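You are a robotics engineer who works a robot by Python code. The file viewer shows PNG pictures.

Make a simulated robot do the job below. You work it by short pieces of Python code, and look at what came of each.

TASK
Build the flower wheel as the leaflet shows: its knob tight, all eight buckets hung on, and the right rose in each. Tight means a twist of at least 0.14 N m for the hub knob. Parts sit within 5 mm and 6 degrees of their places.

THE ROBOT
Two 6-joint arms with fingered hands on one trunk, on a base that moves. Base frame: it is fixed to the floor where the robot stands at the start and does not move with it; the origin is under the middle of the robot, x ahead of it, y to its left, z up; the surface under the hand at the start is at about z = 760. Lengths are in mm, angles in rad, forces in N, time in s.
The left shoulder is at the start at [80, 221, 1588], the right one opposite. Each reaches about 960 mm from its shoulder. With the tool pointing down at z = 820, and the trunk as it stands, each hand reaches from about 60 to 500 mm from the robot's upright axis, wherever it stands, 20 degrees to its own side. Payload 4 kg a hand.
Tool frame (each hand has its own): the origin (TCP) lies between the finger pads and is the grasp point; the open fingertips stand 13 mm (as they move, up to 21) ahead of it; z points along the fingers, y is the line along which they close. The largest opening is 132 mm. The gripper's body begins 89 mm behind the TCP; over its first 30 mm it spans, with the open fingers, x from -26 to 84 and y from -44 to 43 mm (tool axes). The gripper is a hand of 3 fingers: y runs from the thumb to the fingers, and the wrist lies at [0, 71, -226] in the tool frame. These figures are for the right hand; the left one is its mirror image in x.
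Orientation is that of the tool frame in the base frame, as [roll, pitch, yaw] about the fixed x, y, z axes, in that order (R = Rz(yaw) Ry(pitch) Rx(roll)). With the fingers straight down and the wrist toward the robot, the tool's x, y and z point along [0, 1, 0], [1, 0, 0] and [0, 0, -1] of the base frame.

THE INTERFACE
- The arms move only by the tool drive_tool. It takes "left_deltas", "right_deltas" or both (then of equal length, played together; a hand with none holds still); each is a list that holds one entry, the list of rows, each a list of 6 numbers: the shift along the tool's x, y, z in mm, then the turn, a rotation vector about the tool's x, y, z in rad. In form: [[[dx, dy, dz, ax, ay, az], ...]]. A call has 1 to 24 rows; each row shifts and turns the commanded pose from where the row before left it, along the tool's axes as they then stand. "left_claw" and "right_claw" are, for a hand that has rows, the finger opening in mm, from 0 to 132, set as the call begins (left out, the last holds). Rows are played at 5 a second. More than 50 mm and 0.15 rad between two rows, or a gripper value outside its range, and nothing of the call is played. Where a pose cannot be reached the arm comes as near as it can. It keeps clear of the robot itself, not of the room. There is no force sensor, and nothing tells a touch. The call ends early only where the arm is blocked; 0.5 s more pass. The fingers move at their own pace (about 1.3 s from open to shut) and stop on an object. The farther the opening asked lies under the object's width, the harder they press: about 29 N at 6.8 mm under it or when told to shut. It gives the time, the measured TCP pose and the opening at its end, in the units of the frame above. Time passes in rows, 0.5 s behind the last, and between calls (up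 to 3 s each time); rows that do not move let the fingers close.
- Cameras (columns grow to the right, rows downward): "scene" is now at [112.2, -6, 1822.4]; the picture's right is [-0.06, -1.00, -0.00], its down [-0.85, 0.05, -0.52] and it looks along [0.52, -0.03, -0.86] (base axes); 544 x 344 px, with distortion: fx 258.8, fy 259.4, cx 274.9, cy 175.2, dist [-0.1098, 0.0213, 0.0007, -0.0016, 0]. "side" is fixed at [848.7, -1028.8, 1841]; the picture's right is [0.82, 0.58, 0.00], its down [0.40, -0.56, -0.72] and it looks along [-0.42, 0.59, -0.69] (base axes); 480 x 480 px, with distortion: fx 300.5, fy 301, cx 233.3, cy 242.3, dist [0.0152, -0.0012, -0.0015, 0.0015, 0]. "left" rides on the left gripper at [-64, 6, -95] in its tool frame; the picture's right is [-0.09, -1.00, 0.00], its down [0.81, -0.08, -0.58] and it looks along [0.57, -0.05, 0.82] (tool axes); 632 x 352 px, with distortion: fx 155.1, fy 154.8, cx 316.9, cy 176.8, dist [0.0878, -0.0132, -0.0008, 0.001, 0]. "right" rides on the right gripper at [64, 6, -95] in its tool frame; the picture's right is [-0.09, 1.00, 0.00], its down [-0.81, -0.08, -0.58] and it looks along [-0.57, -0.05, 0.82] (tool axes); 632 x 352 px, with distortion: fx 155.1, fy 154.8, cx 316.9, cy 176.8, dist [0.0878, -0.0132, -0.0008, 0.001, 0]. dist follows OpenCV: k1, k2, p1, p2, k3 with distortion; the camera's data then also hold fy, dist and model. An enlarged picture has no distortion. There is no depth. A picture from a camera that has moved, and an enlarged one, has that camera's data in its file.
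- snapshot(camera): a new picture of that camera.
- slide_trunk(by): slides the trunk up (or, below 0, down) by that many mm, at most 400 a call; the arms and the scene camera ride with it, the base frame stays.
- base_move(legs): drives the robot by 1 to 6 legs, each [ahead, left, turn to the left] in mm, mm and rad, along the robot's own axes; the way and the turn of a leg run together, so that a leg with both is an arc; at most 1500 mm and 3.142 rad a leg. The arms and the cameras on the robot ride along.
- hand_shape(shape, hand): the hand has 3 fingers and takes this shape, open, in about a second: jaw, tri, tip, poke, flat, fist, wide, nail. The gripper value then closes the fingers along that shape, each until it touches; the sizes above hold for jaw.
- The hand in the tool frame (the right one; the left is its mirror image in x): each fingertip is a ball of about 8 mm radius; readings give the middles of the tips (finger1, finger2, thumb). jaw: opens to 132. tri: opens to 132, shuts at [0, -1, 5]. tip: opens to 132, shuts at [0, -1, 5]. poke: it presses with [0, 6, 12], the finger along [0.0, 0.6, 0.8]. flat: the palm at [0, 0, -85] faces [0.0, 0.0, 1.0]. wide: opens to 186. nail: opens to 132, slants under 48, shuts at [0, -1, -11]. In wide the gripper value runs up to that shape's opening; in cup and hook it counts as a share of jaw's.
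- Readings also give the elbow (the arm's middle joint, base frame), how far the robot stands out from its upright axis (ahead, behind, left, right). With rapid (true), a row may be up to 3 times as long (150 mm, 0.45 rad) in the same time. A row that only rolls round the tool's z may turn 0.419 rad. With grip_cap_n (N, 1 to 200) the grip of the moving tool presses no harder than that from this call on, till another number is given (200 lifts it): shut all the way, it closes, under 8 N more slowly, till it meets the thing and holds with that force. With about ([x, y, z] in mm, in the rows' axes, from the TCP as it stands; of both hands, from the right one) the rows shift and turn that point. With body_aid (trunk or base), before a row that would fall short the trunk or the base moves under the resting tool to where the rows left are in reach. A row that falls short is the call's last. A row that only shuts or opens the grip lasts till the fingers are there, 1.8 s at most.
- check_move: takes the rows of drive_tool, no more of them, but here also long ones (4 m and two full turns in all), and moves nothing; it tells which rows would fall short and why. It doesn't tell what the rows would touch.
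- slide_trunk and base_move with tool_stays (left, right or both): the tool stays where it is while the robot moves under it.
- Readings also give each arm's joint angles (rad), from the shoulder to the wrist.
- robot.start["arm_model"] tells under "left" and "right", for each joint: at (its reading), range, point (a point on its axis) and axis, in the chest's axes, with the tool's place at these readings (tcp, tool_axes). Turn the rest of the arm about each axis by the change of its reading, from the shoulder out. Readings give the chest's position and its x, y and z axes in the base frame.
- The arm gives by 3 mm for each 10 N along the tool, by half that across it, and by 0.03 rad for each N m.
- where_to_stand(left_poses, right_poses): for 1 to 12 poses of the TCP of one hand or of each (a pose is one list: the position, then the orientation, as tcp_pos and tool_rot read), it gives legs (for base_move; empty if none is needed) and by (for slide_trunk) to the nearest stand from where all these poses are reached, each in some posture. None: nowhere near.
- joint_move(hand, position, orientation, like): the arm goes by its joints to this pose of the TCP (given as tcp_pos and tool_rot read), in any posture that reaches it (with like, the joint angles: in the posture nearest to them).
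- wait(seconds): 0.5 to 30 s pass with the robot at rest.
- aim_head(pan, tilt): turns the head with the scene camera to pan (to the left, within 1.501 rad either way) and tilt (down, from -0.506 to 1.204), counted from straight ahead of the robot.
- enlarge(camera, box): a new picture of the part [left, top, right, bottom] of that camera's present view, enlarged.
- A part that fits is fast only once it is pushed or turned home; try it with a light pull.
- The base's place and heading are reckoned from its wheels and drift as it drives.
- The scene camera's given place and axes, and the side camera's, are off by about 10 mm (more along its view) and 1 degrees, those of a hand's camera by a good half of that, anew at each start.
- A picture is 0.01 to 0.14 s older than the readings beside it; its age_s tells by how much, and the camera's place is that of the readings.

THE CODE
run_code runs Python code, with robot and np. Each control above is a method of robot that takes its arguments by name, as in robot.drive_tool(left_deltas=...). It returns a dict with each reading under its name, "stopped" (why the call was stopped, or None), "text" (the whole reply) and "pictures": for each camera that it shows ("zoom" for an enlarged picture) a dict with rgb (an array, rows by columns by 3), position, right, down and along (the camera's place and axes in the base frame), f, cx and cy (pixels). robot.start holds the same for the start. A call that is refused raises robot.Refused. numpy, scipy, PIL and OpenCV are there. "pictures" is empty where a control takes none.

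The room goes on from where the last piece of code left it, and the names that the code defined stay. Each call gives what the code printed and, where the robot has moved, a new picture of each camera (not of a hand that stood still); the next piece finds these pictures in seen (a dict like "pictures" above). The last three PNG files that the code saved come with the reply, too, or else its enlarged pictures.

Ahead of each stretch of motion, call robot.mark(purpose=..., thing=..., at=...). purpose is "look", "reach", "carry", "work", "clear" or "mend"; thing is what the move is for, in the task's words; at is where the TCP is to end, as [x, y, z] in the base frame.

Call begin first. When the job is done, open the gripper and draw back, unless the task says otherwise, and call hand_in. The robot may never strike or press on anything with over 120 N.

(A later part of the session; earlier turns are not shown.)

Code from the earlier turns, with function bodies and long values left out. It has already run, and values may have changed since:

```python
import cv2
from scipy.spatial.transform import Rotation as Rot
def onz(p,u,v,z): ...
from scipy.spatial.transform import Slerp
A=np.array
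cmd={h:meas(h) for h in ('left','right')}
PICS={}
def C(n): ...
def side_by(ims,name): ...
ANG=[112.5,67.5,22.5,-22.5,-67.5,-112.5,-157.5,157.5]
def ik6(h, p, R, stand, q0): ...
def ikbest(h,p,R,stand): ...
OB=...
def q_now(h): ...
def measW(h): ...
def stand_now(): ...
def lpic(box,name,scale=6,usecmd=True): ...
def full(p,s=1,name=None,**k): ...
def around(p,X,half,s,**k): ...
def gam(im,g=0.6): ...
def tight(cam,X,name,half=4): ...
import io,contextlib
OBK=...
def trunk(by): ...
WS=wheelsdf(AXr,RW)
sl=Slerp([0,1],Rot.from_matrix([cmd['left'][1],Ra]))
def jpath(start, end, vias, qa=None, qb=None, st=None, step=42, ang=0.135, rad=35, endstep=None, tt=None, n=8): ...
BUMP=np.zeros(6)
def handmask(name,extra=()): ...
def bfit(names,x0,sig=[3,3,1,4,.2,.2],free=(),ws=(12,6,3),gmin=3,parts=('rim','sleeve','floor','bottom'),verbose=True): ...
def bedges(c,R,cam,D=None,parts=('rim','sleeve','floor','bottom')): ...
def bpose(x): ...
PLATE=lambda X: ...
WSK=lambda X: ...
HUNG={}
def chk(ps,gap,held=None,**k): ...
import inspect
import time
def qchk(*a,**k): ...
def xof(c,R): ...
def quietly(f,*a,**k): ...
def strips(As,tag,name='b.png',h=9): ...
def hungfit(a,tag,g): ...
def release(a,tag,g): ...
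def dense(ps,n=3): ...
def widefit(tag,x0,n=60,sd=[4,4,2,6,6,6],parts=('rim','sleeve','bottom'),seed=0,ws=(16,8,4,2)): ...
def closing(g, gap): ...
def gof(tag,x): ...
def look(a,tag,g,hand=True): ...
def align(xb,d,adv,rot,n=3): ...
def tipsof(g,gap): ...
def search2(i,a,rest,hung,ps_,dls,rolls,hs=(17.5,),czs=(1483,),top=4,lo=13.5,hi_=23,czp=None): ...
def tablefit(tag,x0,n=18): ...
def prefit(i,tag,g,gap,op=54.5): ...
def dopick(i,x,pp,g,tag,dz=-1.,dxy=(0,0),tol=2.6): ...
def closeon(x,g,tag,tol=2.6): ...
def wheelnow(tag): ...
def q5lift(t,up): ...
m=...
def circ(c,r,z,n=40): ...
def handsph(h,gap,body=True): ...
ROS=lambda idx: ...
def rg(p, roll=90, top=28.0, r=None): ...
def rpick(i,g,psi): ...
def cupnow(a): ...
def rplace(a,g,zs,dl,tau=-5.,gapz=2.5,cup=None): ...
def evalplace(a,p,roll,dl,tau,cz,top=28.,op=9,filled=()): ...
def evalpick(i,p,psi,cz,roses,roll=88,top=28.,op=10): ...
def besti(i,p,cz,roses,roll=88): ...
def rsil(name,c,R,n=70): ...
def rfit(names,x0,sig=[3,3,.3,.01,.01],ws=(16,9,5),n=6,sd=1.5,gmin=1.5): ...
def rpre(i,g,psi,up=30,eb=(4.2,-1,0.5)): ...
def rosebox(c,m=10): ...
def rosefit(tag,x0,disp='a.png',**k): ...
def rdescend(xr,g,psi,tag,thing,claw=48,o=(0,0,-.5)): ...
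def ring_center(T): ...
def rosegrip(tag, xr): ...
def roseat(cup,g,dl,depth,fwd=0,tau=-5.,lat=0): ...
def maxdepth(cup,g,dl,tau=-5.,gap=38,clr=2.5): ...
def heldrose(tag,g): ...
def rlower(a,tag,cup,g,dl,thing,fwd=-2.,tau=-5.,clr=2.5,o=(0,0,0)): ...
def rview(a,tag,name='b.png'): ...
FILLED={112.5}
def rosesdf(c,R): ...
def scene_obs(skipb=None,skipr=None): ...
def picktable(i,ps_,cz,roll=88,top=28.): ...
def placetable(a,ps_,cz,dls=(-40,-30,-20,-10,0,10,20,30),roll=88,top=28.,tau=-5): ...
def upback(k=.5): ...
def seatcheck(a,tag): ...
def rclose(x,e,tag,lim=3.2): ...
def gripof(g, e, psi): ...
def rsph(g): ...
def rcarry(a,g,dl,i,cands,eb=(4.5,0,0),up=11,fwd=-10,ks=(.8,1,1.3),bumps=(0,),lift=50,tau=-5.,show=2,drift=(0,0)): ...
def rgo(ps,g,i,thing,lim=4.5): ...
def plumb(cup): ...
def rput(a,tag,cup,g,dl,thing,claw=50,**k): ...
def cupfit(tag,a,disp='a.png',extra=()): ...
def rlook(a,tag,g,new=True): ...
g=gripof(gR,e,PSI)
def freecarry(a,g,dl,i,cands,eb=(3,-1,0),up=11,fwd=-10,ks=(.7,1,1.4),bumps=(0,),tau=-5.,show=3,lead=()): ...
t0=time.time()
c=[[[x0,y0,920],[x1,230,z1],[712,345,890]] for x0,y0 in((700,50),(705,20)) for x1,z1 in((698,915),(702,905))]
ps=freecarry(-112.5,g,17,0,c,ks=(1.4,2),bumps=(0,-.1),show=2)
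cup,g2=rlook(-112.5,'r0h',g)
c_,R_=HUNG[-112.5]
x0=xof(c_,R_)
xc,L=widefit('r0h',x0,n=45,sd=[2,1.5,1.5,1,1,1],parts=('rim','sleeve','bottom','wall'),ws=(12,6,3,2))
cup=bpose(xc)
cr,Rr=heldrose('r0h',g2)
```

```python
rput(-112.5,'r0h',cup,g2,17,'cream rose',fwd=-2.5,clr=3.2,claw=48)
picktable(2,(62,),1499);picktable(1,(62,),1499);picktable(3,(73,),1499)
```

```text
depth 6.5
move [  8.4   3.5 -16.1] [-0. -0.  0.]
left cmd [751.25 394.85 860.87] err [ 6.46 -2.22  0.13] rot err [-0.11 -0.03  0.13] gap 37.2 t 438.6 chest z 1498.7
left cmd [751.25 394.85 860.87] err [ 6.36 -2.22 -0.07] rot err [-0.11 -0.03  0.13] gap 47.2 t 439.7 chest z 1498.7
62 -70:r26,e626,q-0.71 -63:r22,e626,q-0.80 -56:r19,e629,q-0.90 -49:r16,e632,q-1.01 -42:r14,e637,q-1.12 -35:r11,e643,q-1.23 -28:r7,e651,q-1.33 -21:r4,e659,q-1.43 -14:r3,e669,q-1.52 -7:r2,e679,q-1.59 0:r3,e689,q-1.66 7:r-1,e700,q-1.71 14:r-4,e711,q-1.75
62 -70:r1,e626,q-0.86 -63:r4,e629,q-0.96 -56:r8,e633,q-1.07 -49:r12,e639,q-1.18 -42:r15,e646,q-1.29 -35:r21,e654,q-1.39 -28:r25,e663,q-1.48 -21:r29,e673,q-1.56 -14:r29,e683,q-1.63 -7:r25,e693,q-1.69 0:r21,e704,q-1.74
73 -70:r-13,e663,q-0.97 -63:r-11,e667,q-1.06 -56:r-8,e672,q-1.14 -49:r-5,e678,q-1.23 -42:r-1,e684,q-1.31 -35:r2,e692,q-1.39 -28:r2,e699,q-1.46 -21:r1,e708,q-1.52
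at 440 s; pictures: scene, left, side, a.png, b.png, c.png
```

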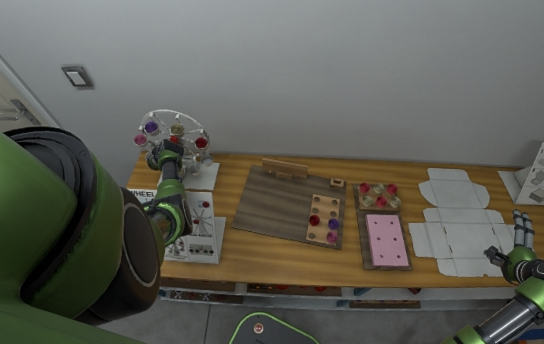

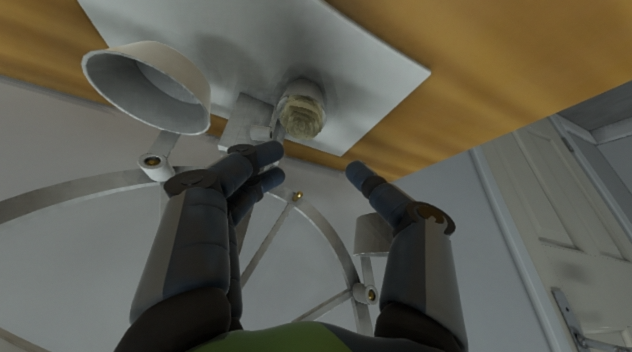

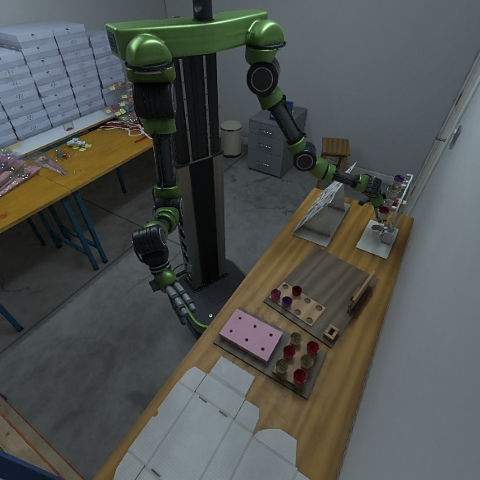

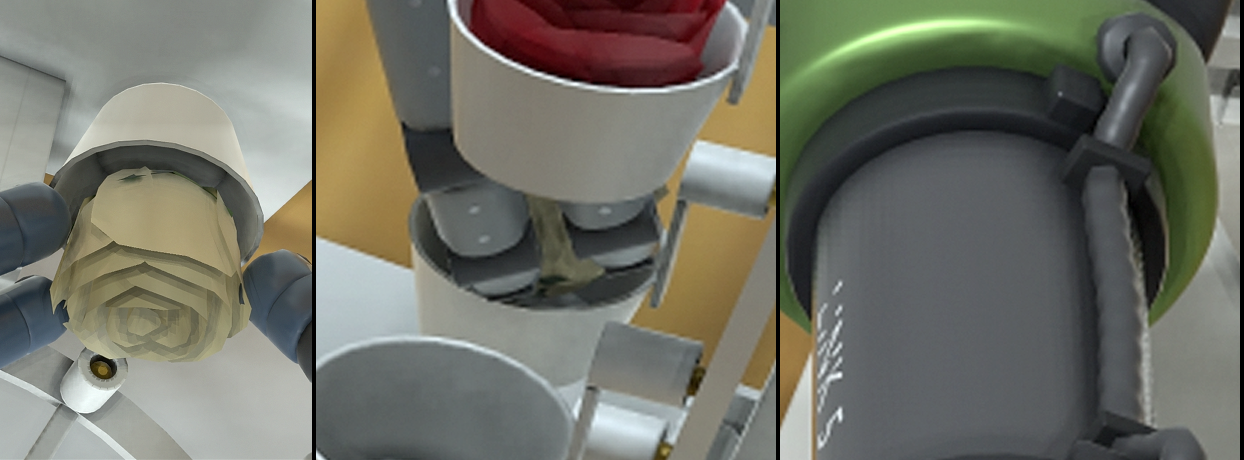

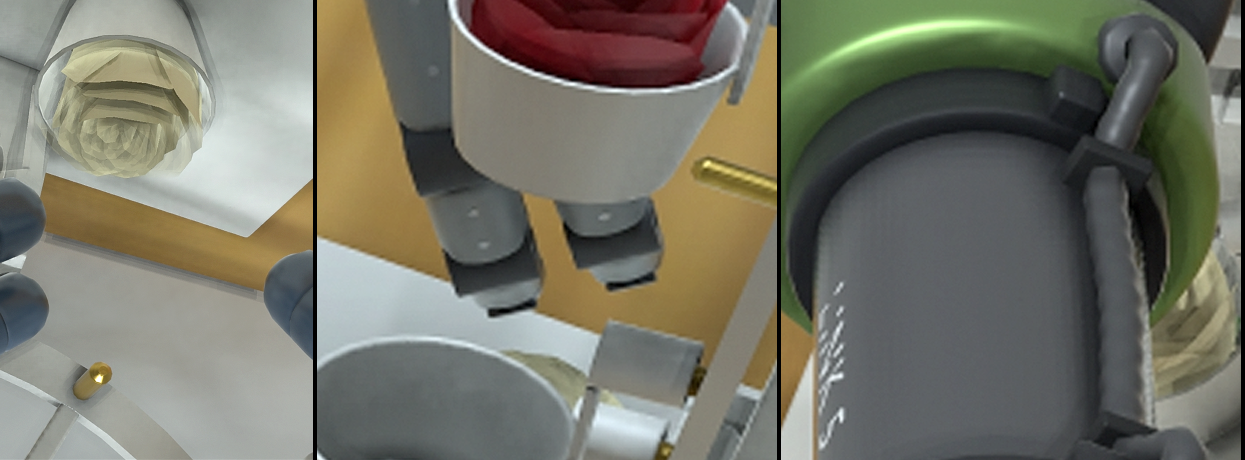

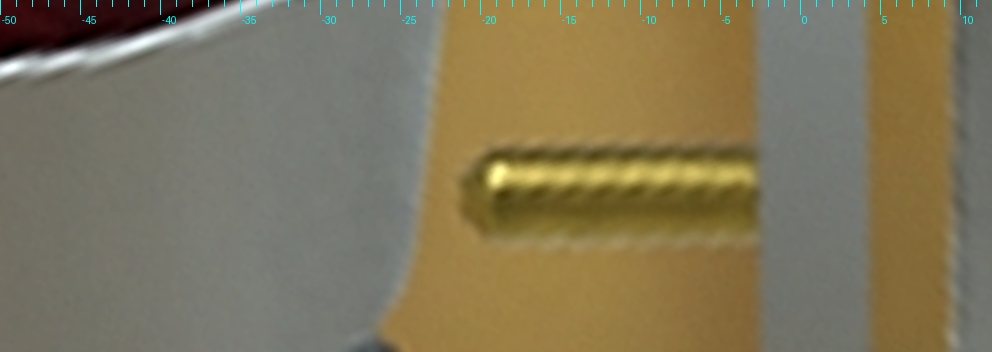

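```python
FILLED.discard(-112.5);HUNG.pop(-112.5)
lpic((235,50,375,225),'f1');handmask('f1');gam(full(PICS['f1'],1.,gain=1.2),.9).save('a.png')
Xf=A([765,392,790.]);tight('scene',Xf,'f1s');tight('side',Xf,'f1d');side_by([gam(full(PICS['f1s'],1.3,gain=1.3),.85),gam(full(PICS['f1d'],1.3,gain=1.3),.85)],'b.png');strips([a for a in ANG if a!=-112.5],'s10','c.png')
```

```text
at 440 s; pictures: a.png, b.png, c.png
```

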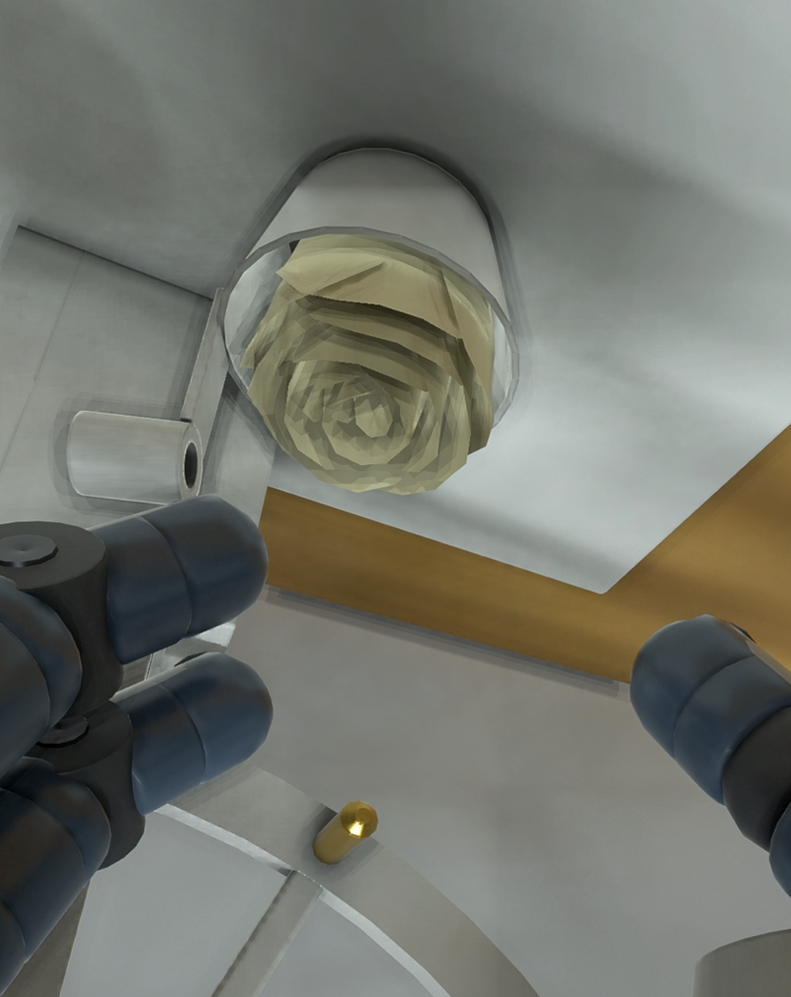

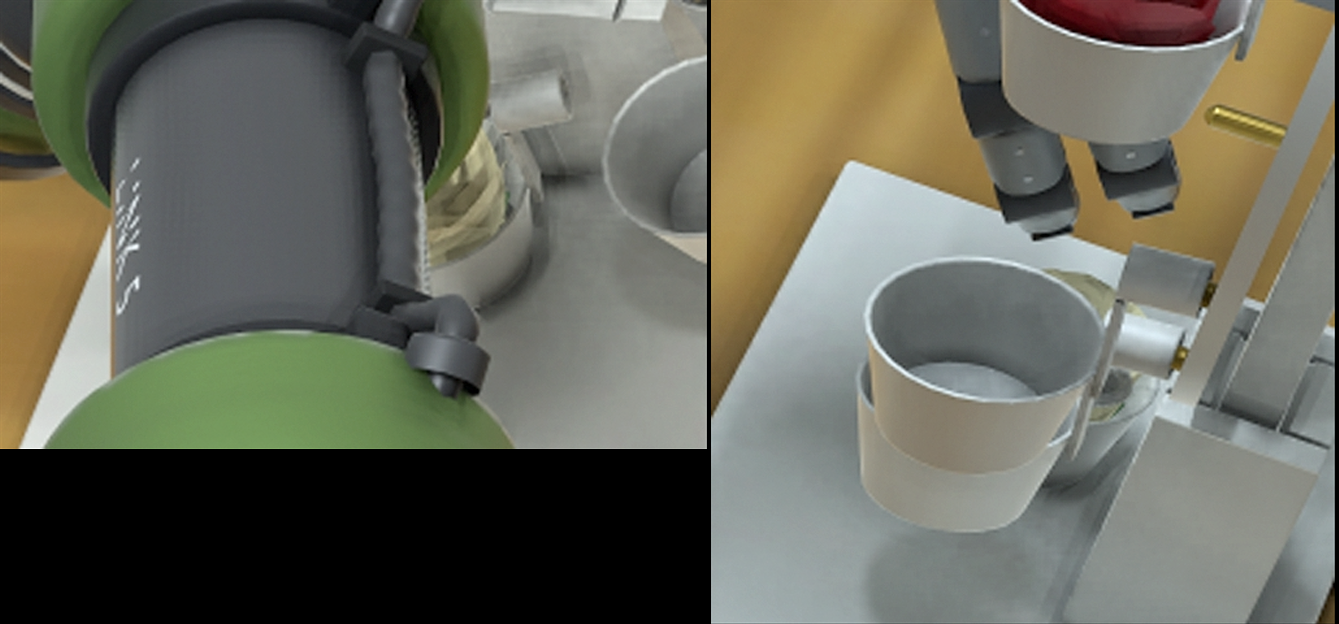

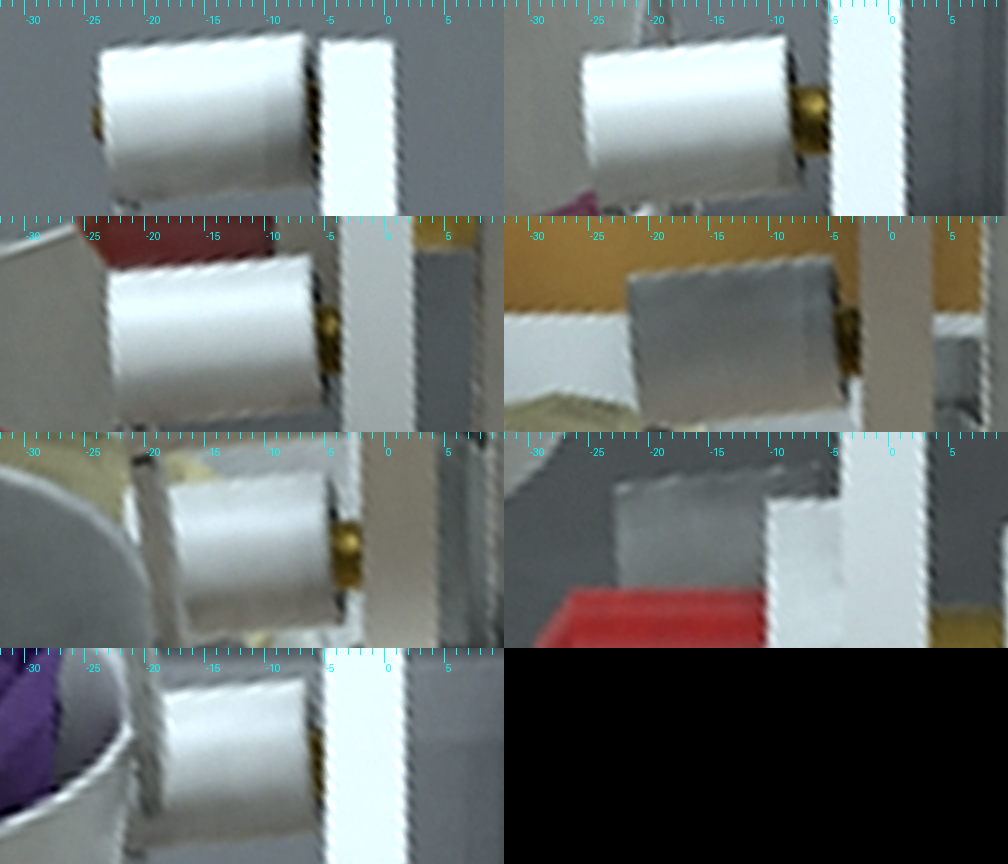

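```python
cF=C('f1');rim=onz(cF,372,335,764.7+29.3);sl=onz(cF,135,455,764.7+55.2);print(rim,sl);yaw=np.degrees(np.arctan2(*(sl-rim)[1::-1]));print(yaw,np.linalg.norm((sl-rim)[:2]))
m=PICS['f1']['mask'].astype(np.uint8);cv2.fillPoly(m,[A([[245,365],[280,270],[300,240],[400,240],[470,290],[492,350],[492,445],[440,495],[340,492],[280,450]],np.int32)],1);PICS['f1']['mask']=m>0
xf,L=widefit('f1',[rim[0],rim[1],765.7,yaw,0,0],n=45,sd=[2,2,1,4,.3,.3],parts=('rim','sleeve','bottom','wall'),ws=(12,6,3,2))
gam(full(PICS['f1'],1.,gain=1.2,lines=[e for _,e in L]),.9).save('a.png');c_,R_=bpose(xf)
side_by([gam(full(PICS[n],1.3,gain=1.3,lines=bedges(c_,R_,C(n)['position'],parts=('rim','sleeve','bottom'))),.85) for n in('f1s','f1d')],'b.png')
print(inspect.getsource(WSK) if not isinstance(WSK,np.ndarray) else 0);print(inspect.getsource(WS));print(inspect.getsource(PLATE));print(OB.keys(),OBK.keys())
```

```text
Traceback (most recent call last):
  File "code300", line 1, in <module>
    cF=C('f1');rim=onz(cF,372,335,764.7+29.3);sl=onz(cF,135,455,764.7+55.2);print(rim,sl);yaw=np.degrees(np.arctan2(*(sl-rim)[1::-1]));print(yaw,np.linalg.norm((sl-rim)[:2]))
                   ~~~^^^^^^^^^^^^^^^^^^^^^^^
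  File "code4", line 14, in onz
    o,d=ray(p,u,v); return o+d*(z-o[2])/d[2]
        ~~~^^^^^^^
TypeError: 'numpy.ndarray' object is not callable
at 440 s; pictures: none, as the robot has not moved
```

```python
def ray(p,u,v):
    d=A(p['along'])+A(p['right'])*(u-p['cx'])/p['f']+A(p['down'])*(v-p['cy'])/p.get('fy',p['f']);return A(p['position'],float),d/np.linalg.norm(d)
cF=C('f1');rim=onz(cF,372,335,764.7+29.3);sl=onz(cF,135,455,764.7+55.2);print(rim,sl);yaw=np.degrees(np.arctan2(*(sl-rim)[1::-1]));print(yaw,np.linalg.norm((sl-rim)[:2]))
m=PICS['f1']['mask'].astype(np.uint8);cv2.fillPoly(m,[A([[245,365],[280,270],[300,240],[400,240],[470,290],[492,350],[492,445],[440,495],[340,492],[280,450]],np.int32)],1);PICS['f1']['mask']=m>0
xf,L=widefit('f1',[rim[0],rim[1],765.7,yaw,0,0],n=45,sd=[2,2,1,4,.3,.3],parts=('rim','sleeve','bottom','wall'),ws=(12,6,3,2))
gam(full(PICS['f1'],1.,gain=1.2,lines=[e for _,e in L]),.9).save('a.png');c_,R_=bpose(xf)
side_by([gam(full(PICS[n],1.3,gain=1.3,lines=bedges(c_,R_,C(n)['position'],parts=('rim','sleeve','bottom'))),.85) for n in('f1s','f1d')],'b.png')
print(OB.keys(),OBK.keys())
```

```text
[770.3  378.23 794.  ] [787.7  348.05 819.9 ]
-60.03055271436872 34.836831792624096
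[775.38 379.53 766.27 -57.62  -0.    -0.16] [71, 70, 68, 68, 68, 68, 67, 67]
dict_keys(['leaflet', 'leafstand', 'table', 'wall', 'post', 'wheel']) dict_keys(['holder', 'rack', 'roses', 'board', 'wall', 'buckets', 'knob'])
at 440 s; pictures: a.png, b.png
```

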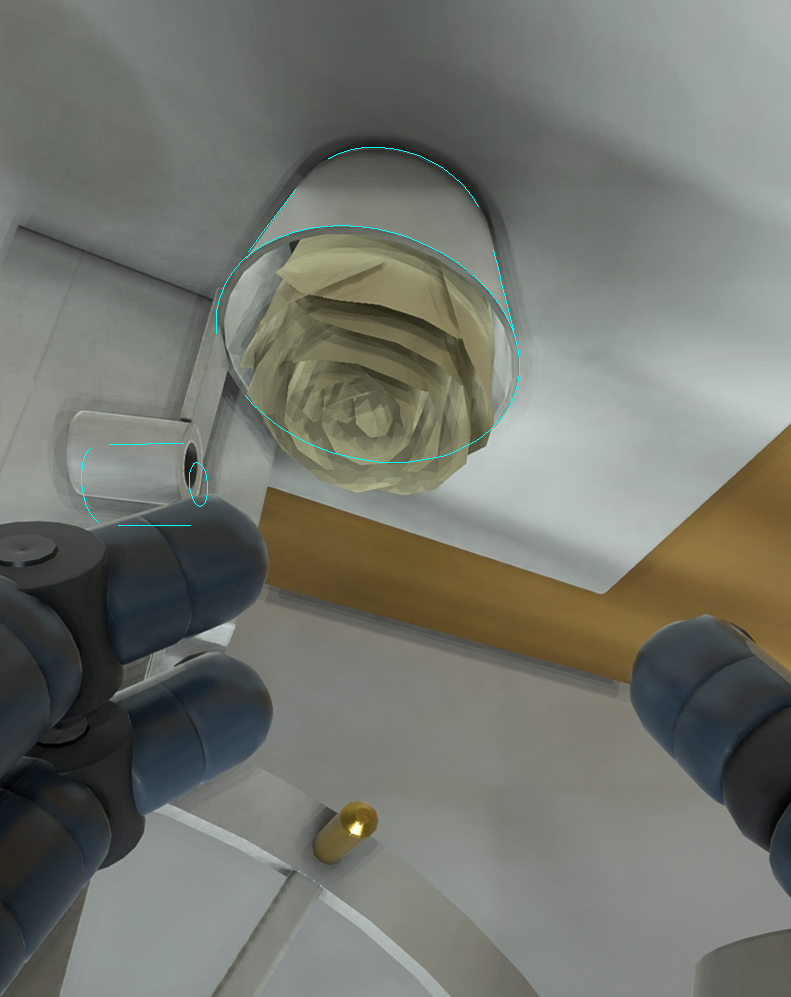

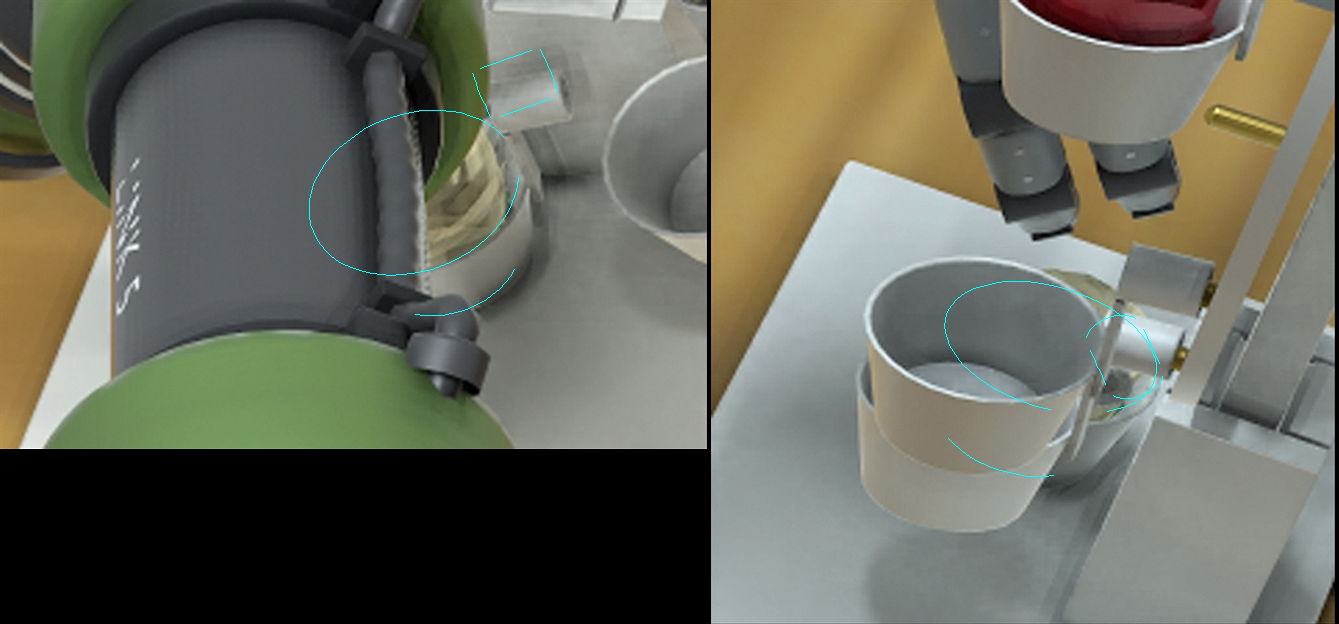

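```python
import inspect
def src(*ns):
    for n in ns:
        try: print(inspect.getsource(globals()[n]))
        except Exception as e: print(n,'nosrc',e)
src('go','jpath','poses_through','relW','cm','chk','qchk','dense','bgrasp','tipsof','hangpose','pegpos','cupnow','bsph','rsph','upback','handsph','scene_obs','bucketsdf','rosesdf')
```

```text
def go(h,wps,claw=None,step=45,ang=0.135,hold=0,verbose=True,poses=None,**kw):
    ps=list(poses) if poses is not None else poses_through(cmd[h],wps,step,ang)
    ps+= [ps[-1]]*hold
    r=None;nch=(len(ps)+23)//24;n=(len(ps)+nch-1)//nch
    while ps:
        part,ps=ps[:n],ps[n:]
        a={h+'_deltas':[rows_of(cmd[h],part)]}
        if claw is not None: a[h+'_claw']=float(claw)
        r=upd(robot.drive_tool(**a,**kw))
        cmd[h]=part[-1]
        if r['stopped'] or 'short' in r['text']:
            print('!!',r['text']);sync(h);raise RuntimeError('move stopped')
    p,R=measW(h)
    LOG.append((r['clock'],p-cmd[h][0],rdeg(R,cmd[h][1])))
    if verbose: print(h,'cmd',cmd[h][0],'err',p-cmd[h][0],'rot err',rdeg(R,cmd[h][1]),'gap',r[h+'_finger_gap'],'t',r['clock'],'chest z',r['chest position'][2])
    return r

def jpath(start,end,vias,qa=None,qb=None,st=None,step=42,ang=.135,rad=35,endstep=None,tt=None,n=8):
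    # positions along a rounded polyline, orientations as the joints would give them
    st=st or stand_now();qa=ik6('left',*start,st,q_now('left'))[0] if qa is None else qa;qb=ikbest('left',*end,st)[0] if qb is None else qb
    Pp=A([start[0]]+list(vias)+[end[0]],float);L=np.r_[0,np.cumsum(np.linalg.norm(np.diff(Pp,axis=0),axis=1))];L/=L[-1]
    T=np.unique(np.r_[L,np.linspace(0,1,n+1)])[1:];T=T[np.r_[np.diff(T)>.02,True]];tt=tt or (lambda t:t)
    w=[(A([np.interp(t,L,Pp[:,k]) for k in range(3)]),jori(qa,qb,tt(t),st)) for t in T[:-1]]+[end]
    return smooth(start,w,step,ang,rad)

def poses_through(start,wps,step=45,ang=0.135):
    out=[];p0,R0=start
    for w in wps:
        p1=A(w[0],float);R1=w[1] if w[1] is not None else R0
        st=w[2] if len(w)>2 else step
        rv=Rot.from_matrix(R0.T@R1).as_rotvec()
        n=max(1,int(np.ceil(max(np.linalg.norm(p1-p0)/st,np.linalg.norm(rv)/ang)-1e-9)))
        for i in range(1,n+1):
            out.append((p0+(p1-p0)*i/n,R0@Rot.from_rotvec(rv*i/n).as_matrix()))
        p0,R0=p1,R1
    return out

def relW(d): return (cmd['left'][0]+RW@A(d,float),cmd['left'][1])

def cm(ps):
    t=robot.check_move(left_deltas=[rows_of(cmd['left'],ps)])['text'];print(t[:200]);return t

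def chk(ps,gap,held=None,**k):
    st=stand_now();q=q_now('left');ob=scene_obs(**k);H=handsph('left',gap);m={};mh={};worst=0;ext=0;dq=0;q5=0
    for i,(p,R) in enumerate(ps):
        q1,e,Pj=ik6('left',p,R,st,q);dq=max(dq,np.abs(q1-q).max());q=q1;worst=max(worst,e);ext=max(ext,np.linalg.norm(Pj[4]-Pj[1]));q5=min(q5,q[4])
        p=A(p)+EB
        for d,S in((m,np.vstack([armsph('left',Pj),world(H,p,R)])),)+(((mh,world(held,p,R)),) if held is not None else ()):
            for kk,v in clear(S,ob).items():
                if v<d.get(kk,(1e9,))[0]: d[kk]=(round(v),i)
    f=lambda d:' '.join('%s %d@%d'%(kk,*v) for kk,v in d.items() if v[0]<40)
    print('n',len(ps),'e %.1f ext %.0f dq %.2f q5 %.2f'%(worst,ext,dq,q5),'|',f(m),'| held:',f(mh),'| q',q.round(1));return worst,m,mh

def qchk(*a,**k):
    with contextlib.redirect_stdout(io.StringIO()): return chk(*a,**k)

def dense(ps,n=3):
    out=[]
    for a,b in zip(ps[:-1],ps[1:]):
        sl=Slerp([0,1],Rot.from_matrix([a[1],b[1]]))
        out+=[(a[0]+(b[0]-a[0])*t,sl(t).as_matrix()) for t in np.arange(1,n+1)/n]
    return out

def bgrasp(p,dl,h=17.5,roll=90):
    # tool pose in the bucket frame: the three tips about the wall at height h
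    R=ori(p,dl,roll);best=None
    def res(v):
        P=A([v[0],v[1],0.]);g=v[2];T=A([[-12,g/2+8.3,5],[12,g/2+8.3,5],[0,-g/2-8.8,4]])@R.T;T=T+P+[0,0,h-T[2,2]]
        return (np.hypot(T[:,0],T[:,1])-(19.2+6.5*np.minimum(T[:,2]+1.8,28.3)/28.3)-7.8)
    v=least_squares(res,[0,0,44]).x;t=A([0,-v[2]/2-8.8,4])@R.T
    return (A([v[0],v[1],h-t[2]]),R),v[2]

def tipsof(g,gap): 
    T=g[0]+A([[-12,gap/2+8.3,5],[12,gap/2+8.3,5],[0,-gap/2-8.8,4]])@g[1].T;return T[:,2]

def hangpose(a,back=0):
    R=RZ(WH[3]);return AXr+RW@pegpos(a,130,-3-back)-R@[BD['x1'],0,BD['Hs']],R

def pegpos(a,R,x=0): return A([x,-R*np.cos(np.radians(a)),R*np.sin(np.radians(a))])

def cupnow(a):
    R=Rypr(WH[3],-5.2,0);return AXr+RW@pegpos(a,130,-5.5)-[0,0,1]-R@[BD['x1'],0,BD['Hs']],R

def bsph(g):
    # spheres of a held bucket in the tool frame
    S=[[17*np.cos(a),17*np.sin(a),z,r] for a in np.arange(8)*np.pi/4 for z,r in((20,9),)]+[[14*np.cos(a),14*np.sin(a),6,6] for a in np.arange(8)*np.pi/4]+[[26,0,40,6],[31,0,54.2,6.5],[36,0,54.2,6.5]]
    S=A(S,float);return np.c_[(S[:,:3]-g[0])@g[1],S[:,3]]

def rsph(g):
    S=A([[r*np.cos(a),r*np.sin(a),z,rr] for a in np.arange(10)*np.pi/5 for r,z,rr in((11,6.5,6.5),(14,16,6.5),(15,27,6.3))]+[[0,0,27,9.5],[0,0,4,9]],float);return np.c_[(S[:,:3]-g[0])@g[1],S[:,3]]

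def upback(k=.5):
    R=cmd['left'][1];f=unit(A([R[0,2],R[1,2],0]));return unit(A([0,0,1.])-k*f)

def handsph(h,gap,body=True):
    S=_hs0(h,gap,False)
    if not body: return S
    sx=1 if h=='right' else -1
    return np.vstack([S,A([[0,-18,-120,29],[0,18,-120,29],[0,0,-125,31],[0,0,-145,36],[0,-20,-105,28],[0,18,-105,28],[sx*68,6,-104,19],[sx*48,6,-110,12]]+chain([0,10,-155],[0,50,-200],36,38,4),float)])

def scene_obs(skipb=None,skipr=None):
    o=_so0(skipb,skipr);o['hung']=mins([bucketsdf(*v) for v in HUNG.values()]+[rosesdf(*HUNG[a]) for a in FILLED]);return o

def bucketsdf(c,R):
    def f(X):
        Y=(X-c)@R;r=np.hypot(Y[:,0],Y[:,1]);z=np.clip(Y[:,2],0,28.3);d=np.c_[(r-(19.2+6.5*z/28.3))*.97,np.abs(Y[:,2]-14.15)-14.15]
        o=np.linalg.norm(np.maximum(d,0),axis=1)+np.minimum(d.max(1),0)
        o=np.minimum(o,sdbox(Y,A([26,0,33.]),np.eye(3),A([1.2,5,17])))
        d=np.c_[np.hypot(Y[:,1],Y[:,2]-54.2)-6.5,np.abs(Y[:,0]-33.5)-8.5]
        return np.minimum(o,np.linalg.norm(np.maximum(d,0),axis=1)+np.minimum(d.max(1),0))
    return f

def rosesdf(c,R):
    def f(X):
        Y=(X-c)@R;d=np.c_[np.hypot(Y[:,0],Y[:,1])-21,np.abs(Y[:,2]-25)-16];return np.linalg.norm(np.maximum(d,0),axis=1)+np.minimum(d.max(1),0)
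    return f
at 440 s; pictures: none, as the robot has not moved
```

```python
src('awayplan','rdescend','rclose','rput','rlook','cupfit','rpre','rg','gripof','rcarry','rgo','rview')
print(xf, cmd['left'], measW('left'))
ims=[gam(full(PICS['f1'],1,gain=1.4),.8)]
ims[0].save('a.png'); print(ims[0].size)
with contextlib.redirect_stdout(io.StringIO()):
    side_by([gam(around('f1s',xf[:3]+[0,0,25],150,2.6,gain=1.4),.8),gam(around('f1d',xf[:3]+[0,0,25],150,2.6,gain=1.4),.8)],'b.png')
```

```text
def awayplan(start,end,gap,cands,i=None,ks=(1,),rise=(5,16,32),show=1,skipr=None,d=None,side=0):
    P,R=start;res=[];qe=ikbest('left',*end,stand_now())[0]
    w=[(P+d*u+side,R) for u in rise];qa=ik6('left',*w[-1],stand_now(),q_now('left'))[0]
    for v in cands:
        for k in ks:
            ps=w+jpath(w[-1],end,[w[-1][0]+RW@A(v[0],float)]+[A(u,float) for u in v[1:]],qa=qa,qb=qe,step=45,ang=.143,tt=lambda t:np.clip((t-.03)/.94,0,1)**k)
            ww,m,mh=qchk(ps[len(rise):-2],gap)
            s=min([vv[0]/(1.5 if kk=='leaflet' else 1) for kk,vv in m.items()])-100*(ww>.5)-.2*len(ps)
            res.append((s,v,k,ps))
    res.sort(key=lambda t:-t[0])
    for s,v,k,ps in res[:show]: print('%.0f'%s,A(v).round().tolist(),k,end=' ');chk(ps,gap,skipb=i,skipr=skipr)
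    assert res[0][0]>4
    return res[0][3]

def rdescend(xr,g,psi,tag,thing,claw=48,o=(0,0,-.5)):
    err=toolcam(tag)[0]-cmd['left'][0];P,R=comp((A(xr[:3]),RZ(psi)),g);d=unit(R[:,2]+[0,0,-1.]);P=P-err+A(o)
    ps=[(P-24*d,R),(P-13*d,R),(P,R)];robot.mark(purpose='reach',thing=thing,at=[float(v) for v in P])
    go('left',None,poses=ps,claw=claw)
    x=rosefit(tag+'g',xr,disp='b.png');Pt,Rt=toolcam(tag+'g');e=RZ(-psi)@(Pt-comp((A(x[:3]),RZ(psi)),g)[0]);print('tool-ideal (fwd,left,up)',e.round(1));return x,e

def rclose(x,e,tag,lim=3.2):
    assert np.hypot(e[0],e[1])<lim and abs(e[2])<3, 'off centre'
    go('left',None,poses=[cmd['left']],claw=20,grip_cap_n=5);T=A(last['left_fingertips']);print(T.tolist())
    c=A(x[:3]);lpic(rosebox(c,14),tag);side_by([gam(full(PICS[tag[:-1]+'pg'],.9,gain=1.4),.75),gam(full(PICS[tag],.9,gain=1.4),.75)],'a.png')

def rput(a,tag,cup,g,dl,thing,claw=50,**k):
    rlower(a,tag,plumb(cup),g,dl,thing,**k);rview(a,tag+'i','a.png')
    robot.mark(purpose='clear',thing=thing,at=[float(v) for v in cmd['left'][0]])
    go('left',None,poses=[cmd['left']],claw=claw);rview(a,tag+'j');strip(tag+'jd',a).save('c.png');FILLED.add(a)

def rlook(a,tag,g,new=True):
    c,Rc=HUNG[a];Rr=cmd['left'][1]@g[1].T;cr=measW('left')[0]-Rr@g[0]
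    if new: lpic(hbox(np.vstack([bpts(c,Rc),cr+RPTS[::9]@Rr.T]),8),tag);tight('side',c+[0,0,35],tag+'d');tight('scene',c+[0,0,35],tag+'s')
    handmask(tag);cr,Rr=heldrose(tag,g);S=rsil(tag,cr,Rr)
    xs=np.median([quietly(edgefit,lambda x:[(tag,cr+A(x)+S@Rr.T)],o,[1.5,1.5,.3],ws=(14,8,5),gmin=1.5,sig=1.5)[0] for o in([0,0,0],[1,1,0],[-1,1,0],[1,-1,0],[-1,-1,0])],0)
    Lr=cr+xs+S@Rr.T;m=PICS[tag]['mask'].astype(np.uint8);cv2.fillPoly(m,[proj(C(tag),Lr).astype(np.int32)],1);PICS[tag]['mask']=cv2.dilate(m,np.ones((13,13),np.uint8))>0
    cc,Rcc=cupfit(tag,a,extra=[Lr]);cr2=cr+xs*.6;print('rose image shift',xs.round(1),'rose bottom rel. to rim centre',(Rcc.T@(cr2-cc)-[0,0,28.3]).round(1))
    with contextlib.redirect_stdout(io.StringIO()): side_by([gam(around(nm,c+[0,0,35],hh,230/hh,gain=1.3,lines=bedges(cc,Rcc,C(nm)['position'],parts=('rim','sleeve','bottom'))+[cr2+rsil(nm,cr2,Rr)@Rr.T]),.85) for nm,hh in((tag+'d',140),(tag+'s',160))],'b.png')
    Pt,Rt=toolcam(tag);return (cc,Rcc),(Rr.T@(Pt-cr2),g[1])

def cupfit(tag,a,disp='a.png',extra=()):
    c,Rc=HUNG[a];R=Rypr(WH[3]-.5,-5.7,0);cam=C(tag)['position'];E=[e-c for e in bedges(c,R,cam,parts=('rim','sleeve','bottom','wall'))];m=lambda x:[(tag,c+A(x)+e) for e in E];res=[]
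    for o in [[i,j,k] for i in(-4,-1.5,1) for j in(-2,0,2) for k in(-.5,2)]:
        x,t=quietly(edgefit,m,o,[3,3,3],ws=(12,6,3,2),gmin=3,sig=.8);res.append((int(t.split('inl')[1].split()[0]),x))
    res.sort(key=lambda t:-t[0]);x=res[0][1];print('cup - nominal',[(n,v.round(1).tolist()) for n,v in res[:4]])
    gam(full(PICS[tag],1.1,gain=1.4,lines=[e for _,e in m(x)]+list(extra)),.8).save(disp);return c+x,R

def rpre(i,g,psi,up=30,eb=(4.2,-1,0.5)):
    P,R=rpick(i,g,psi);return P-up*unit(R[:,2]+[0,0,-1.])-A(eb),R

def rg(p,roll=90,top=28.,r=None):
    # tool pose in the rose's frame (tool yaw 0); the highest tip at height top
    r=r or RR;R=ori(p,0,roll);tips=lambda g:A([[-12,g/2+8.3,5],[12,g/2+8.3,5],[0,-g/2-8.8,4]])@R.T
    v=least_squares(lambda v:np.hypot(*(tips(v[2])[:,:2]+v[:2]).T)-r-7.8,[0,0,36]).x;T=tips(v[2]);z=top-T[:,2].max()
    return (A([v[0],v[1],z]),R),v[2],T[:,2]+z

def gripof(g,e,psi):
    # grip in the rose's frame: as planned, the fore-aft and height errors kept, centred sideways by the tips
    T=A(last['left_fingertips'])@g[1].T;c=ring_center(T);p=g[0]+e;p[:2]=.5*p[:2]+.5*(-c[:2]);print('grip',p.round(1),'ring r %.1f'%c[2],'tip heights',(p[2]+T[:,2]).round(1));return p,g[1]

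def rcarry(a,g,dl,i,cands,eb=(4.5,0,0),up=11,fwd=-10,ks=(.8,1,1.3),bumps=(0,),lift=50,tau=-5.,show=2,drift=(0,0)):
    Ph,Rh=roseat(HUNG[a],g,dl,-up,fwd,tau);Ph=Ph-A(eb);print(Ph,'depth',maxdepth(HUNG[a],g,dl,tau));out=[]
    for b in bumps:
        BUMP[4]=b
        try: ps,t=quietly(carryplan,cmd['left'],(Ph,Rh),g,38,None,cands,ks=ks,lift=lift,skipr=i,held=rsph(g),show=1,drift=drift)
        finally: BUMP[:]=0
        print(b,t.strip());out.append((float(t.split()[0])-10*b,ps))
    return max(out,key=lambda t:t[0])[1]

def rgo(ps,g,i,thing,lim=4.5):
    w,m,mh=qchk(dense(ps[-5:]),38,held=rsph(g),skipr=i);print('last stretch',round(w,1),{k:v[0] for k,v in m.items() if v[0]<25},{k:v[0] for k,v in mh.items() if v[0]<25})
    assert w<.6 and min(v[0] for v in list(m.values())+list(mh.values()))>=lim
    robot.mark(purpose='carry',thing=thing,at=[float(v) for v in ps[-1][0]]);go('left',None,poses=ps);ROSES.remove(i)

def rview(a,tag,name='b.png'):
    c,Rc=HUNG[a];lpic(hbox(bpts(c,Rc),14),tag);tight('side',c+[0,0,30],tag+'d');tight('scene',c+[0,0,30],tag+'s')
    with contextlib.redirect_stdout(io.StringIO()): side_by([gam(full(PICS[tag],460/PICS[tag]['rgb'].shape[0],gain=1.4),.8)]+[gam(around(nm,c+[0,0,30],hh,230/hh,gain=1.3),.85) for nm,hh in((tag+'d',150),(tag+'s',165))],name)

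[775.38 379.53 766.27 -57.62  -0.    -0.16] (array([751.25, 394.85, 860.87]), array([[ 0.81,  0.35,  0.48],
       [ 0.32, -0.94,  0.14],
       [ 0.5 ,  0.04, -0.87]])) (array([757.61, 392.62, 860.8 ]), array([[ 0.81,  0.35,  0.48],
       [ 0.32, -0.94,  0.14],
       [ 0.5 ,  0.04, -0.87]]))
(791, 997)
at 440 s; pictures: a.png, b.png
```

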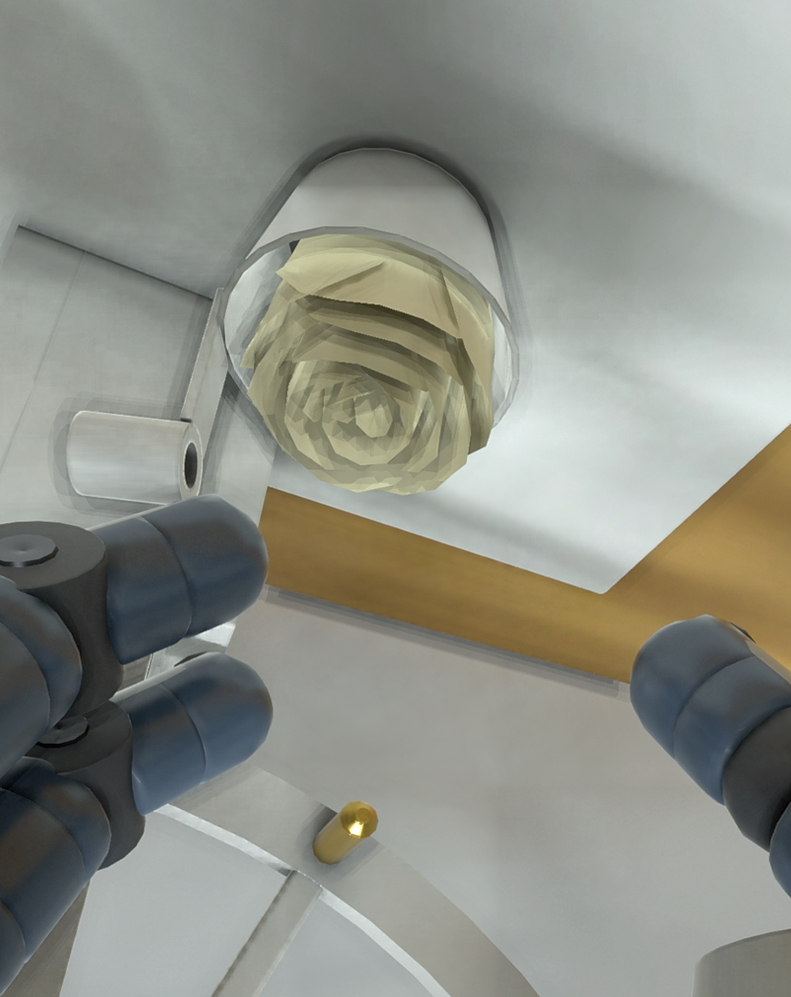

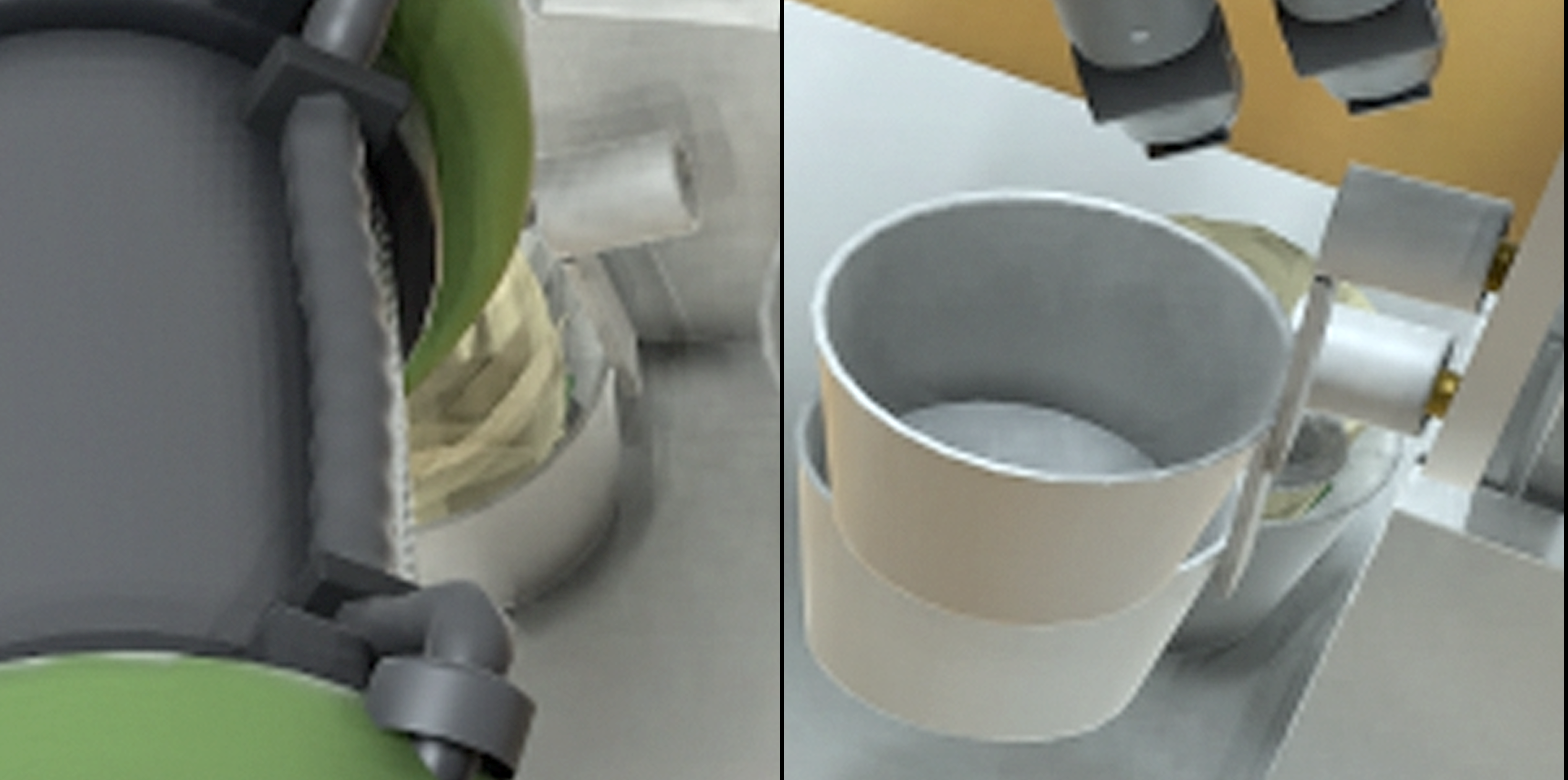

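```python
print(PICS['f1'].get('mask') is not None)
res=[]
for yw in (-60,-66,-72,-78):
    x0=A([774.5,377.5,765,yw,0,0.])
    (x,L),t=quietly(bfit,['f1'],x0,sig=[3,3,1.5,5,.3,.3],ws=(16,8,4,2),parts=('rim','sleeve','bottom','wall'))
    print(x.round(1),t.strip()[-80:]);res.append((int(t.split('inl')[1].split()[0]),x,L))
res.sort(key=lambda t:-t[0]);xf2=res[0][1]
gam(full(PICS['f1'],1.2,gain=1.4,lines=[e for _,e in res[0][2]]),.8).save('a.png')
print(xf2)
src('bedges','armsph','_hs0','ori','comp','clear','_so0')
```

```text
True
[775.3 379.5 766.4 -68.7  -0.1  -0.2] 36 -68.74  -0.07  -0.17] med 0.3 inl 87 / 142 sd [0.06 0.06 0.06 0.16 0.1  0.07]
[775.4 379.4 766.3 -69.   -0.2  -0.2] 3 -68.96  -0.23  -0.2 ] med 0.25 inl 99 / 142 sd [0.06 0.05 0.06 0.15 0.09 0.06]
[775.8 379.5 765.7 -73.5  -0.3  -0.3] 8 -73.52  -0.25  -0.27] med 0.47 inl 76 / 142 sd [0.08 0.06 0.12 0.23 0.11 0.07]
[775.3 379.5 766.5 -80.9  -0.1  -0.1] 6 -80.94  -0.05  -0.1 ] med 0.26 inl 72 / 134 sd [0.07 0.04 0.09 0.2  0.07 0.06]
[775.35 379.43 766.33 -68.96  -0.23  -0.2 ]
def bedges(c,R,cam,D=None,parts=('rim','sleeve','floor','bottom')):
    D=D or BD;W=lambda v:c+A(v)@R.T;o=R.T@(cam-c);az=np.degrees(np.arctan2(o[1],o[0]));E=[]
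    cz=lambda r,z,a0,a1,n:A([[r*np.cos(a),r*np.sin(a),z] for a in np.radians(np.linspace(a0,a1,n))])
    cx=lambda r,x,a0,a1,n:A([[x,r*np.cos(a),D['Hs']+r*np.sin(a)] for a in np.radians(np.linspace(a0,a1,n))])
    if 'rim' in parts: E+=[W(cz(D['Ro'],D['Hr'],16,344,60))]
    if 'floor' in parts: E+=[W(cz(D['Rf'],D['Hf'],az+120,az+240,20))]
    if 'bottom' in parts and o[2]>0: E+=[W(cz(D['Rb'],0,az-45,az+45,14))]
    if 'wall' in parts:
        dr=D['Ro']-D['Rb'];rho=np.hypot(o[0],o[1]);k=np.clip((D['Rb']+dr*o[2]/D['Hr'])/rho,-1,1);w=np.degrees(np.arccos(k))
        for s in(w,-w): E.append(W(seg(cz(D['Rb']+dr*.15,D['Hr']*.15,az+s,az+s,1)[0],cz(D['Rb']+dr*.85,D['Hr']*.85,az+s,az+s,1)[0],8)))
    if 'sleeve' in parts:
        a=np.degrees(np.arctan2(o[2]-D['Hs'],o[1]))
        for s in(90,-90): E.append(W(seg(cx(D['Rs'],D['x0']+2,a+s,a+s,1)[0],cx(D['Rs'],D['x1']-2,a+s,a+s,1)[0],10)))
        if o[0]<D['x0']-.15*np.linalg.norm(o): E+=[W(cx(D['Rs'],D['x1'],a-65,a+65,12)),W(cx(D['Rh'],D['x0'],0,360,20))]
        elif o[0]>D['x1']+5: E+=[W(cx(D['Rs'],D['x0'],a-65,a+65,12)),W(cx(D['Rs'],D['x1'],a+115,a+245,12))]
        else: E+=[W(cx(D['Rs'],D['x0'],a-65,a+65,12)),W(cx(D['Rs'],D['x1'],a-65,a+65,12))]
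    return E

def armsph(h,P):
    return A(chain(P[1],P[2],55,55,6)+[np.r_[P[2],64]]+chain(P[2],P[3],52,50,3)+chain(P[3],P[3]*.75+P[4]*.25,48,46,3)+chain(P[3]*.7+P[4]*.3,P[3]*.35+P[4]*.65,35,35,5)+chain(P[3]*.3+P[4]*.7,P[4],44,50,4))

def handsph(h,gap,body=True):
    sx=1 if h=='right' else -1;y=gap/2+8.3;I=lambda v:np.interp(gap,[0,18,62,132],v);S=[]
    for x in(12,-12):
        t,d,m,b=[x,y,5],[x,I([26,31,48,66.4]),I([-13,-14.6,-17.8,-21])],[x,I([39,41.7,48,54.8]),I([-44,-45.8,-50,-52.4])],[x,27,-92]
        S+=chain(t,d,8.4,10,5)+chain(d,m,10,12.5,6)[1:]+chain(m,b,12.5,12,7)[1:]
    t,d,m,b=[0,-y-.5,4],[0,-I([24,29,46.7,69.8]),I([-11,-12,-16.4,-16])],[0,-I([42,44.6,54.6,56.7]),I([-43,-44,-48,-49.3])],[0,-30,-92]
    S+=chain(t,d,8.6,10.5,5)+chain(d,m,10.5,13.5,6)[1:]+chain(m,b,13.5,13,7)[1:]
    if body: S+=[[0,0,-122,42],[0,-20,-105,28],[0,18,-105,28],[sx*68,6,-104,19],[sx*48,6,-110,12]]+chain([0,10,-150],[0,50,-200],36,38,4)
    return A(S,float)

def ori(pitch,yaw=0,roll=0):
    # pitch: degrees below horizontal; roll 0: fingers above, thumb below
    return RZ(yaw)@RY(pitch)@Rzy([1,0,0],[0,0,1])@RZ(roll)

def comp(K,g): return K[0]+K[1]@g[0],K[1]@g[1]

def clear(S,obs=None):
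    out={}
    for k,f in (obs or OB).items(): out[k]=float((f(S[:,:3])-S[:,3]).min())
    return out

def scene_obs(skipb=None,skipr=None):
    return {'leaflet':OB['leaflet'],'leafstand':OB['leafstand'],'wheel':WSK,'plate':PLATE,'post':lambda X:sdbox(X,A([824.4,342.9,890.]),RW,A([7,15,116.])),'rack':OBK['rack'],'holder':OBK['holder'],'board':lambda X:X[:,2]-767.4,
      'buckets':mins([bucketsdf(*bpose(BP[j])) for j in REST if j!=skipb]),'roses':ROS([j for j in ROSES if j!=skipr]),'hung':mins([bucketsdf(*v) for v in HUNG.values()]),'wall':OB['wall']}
at 440 s; pictures: a.png
```

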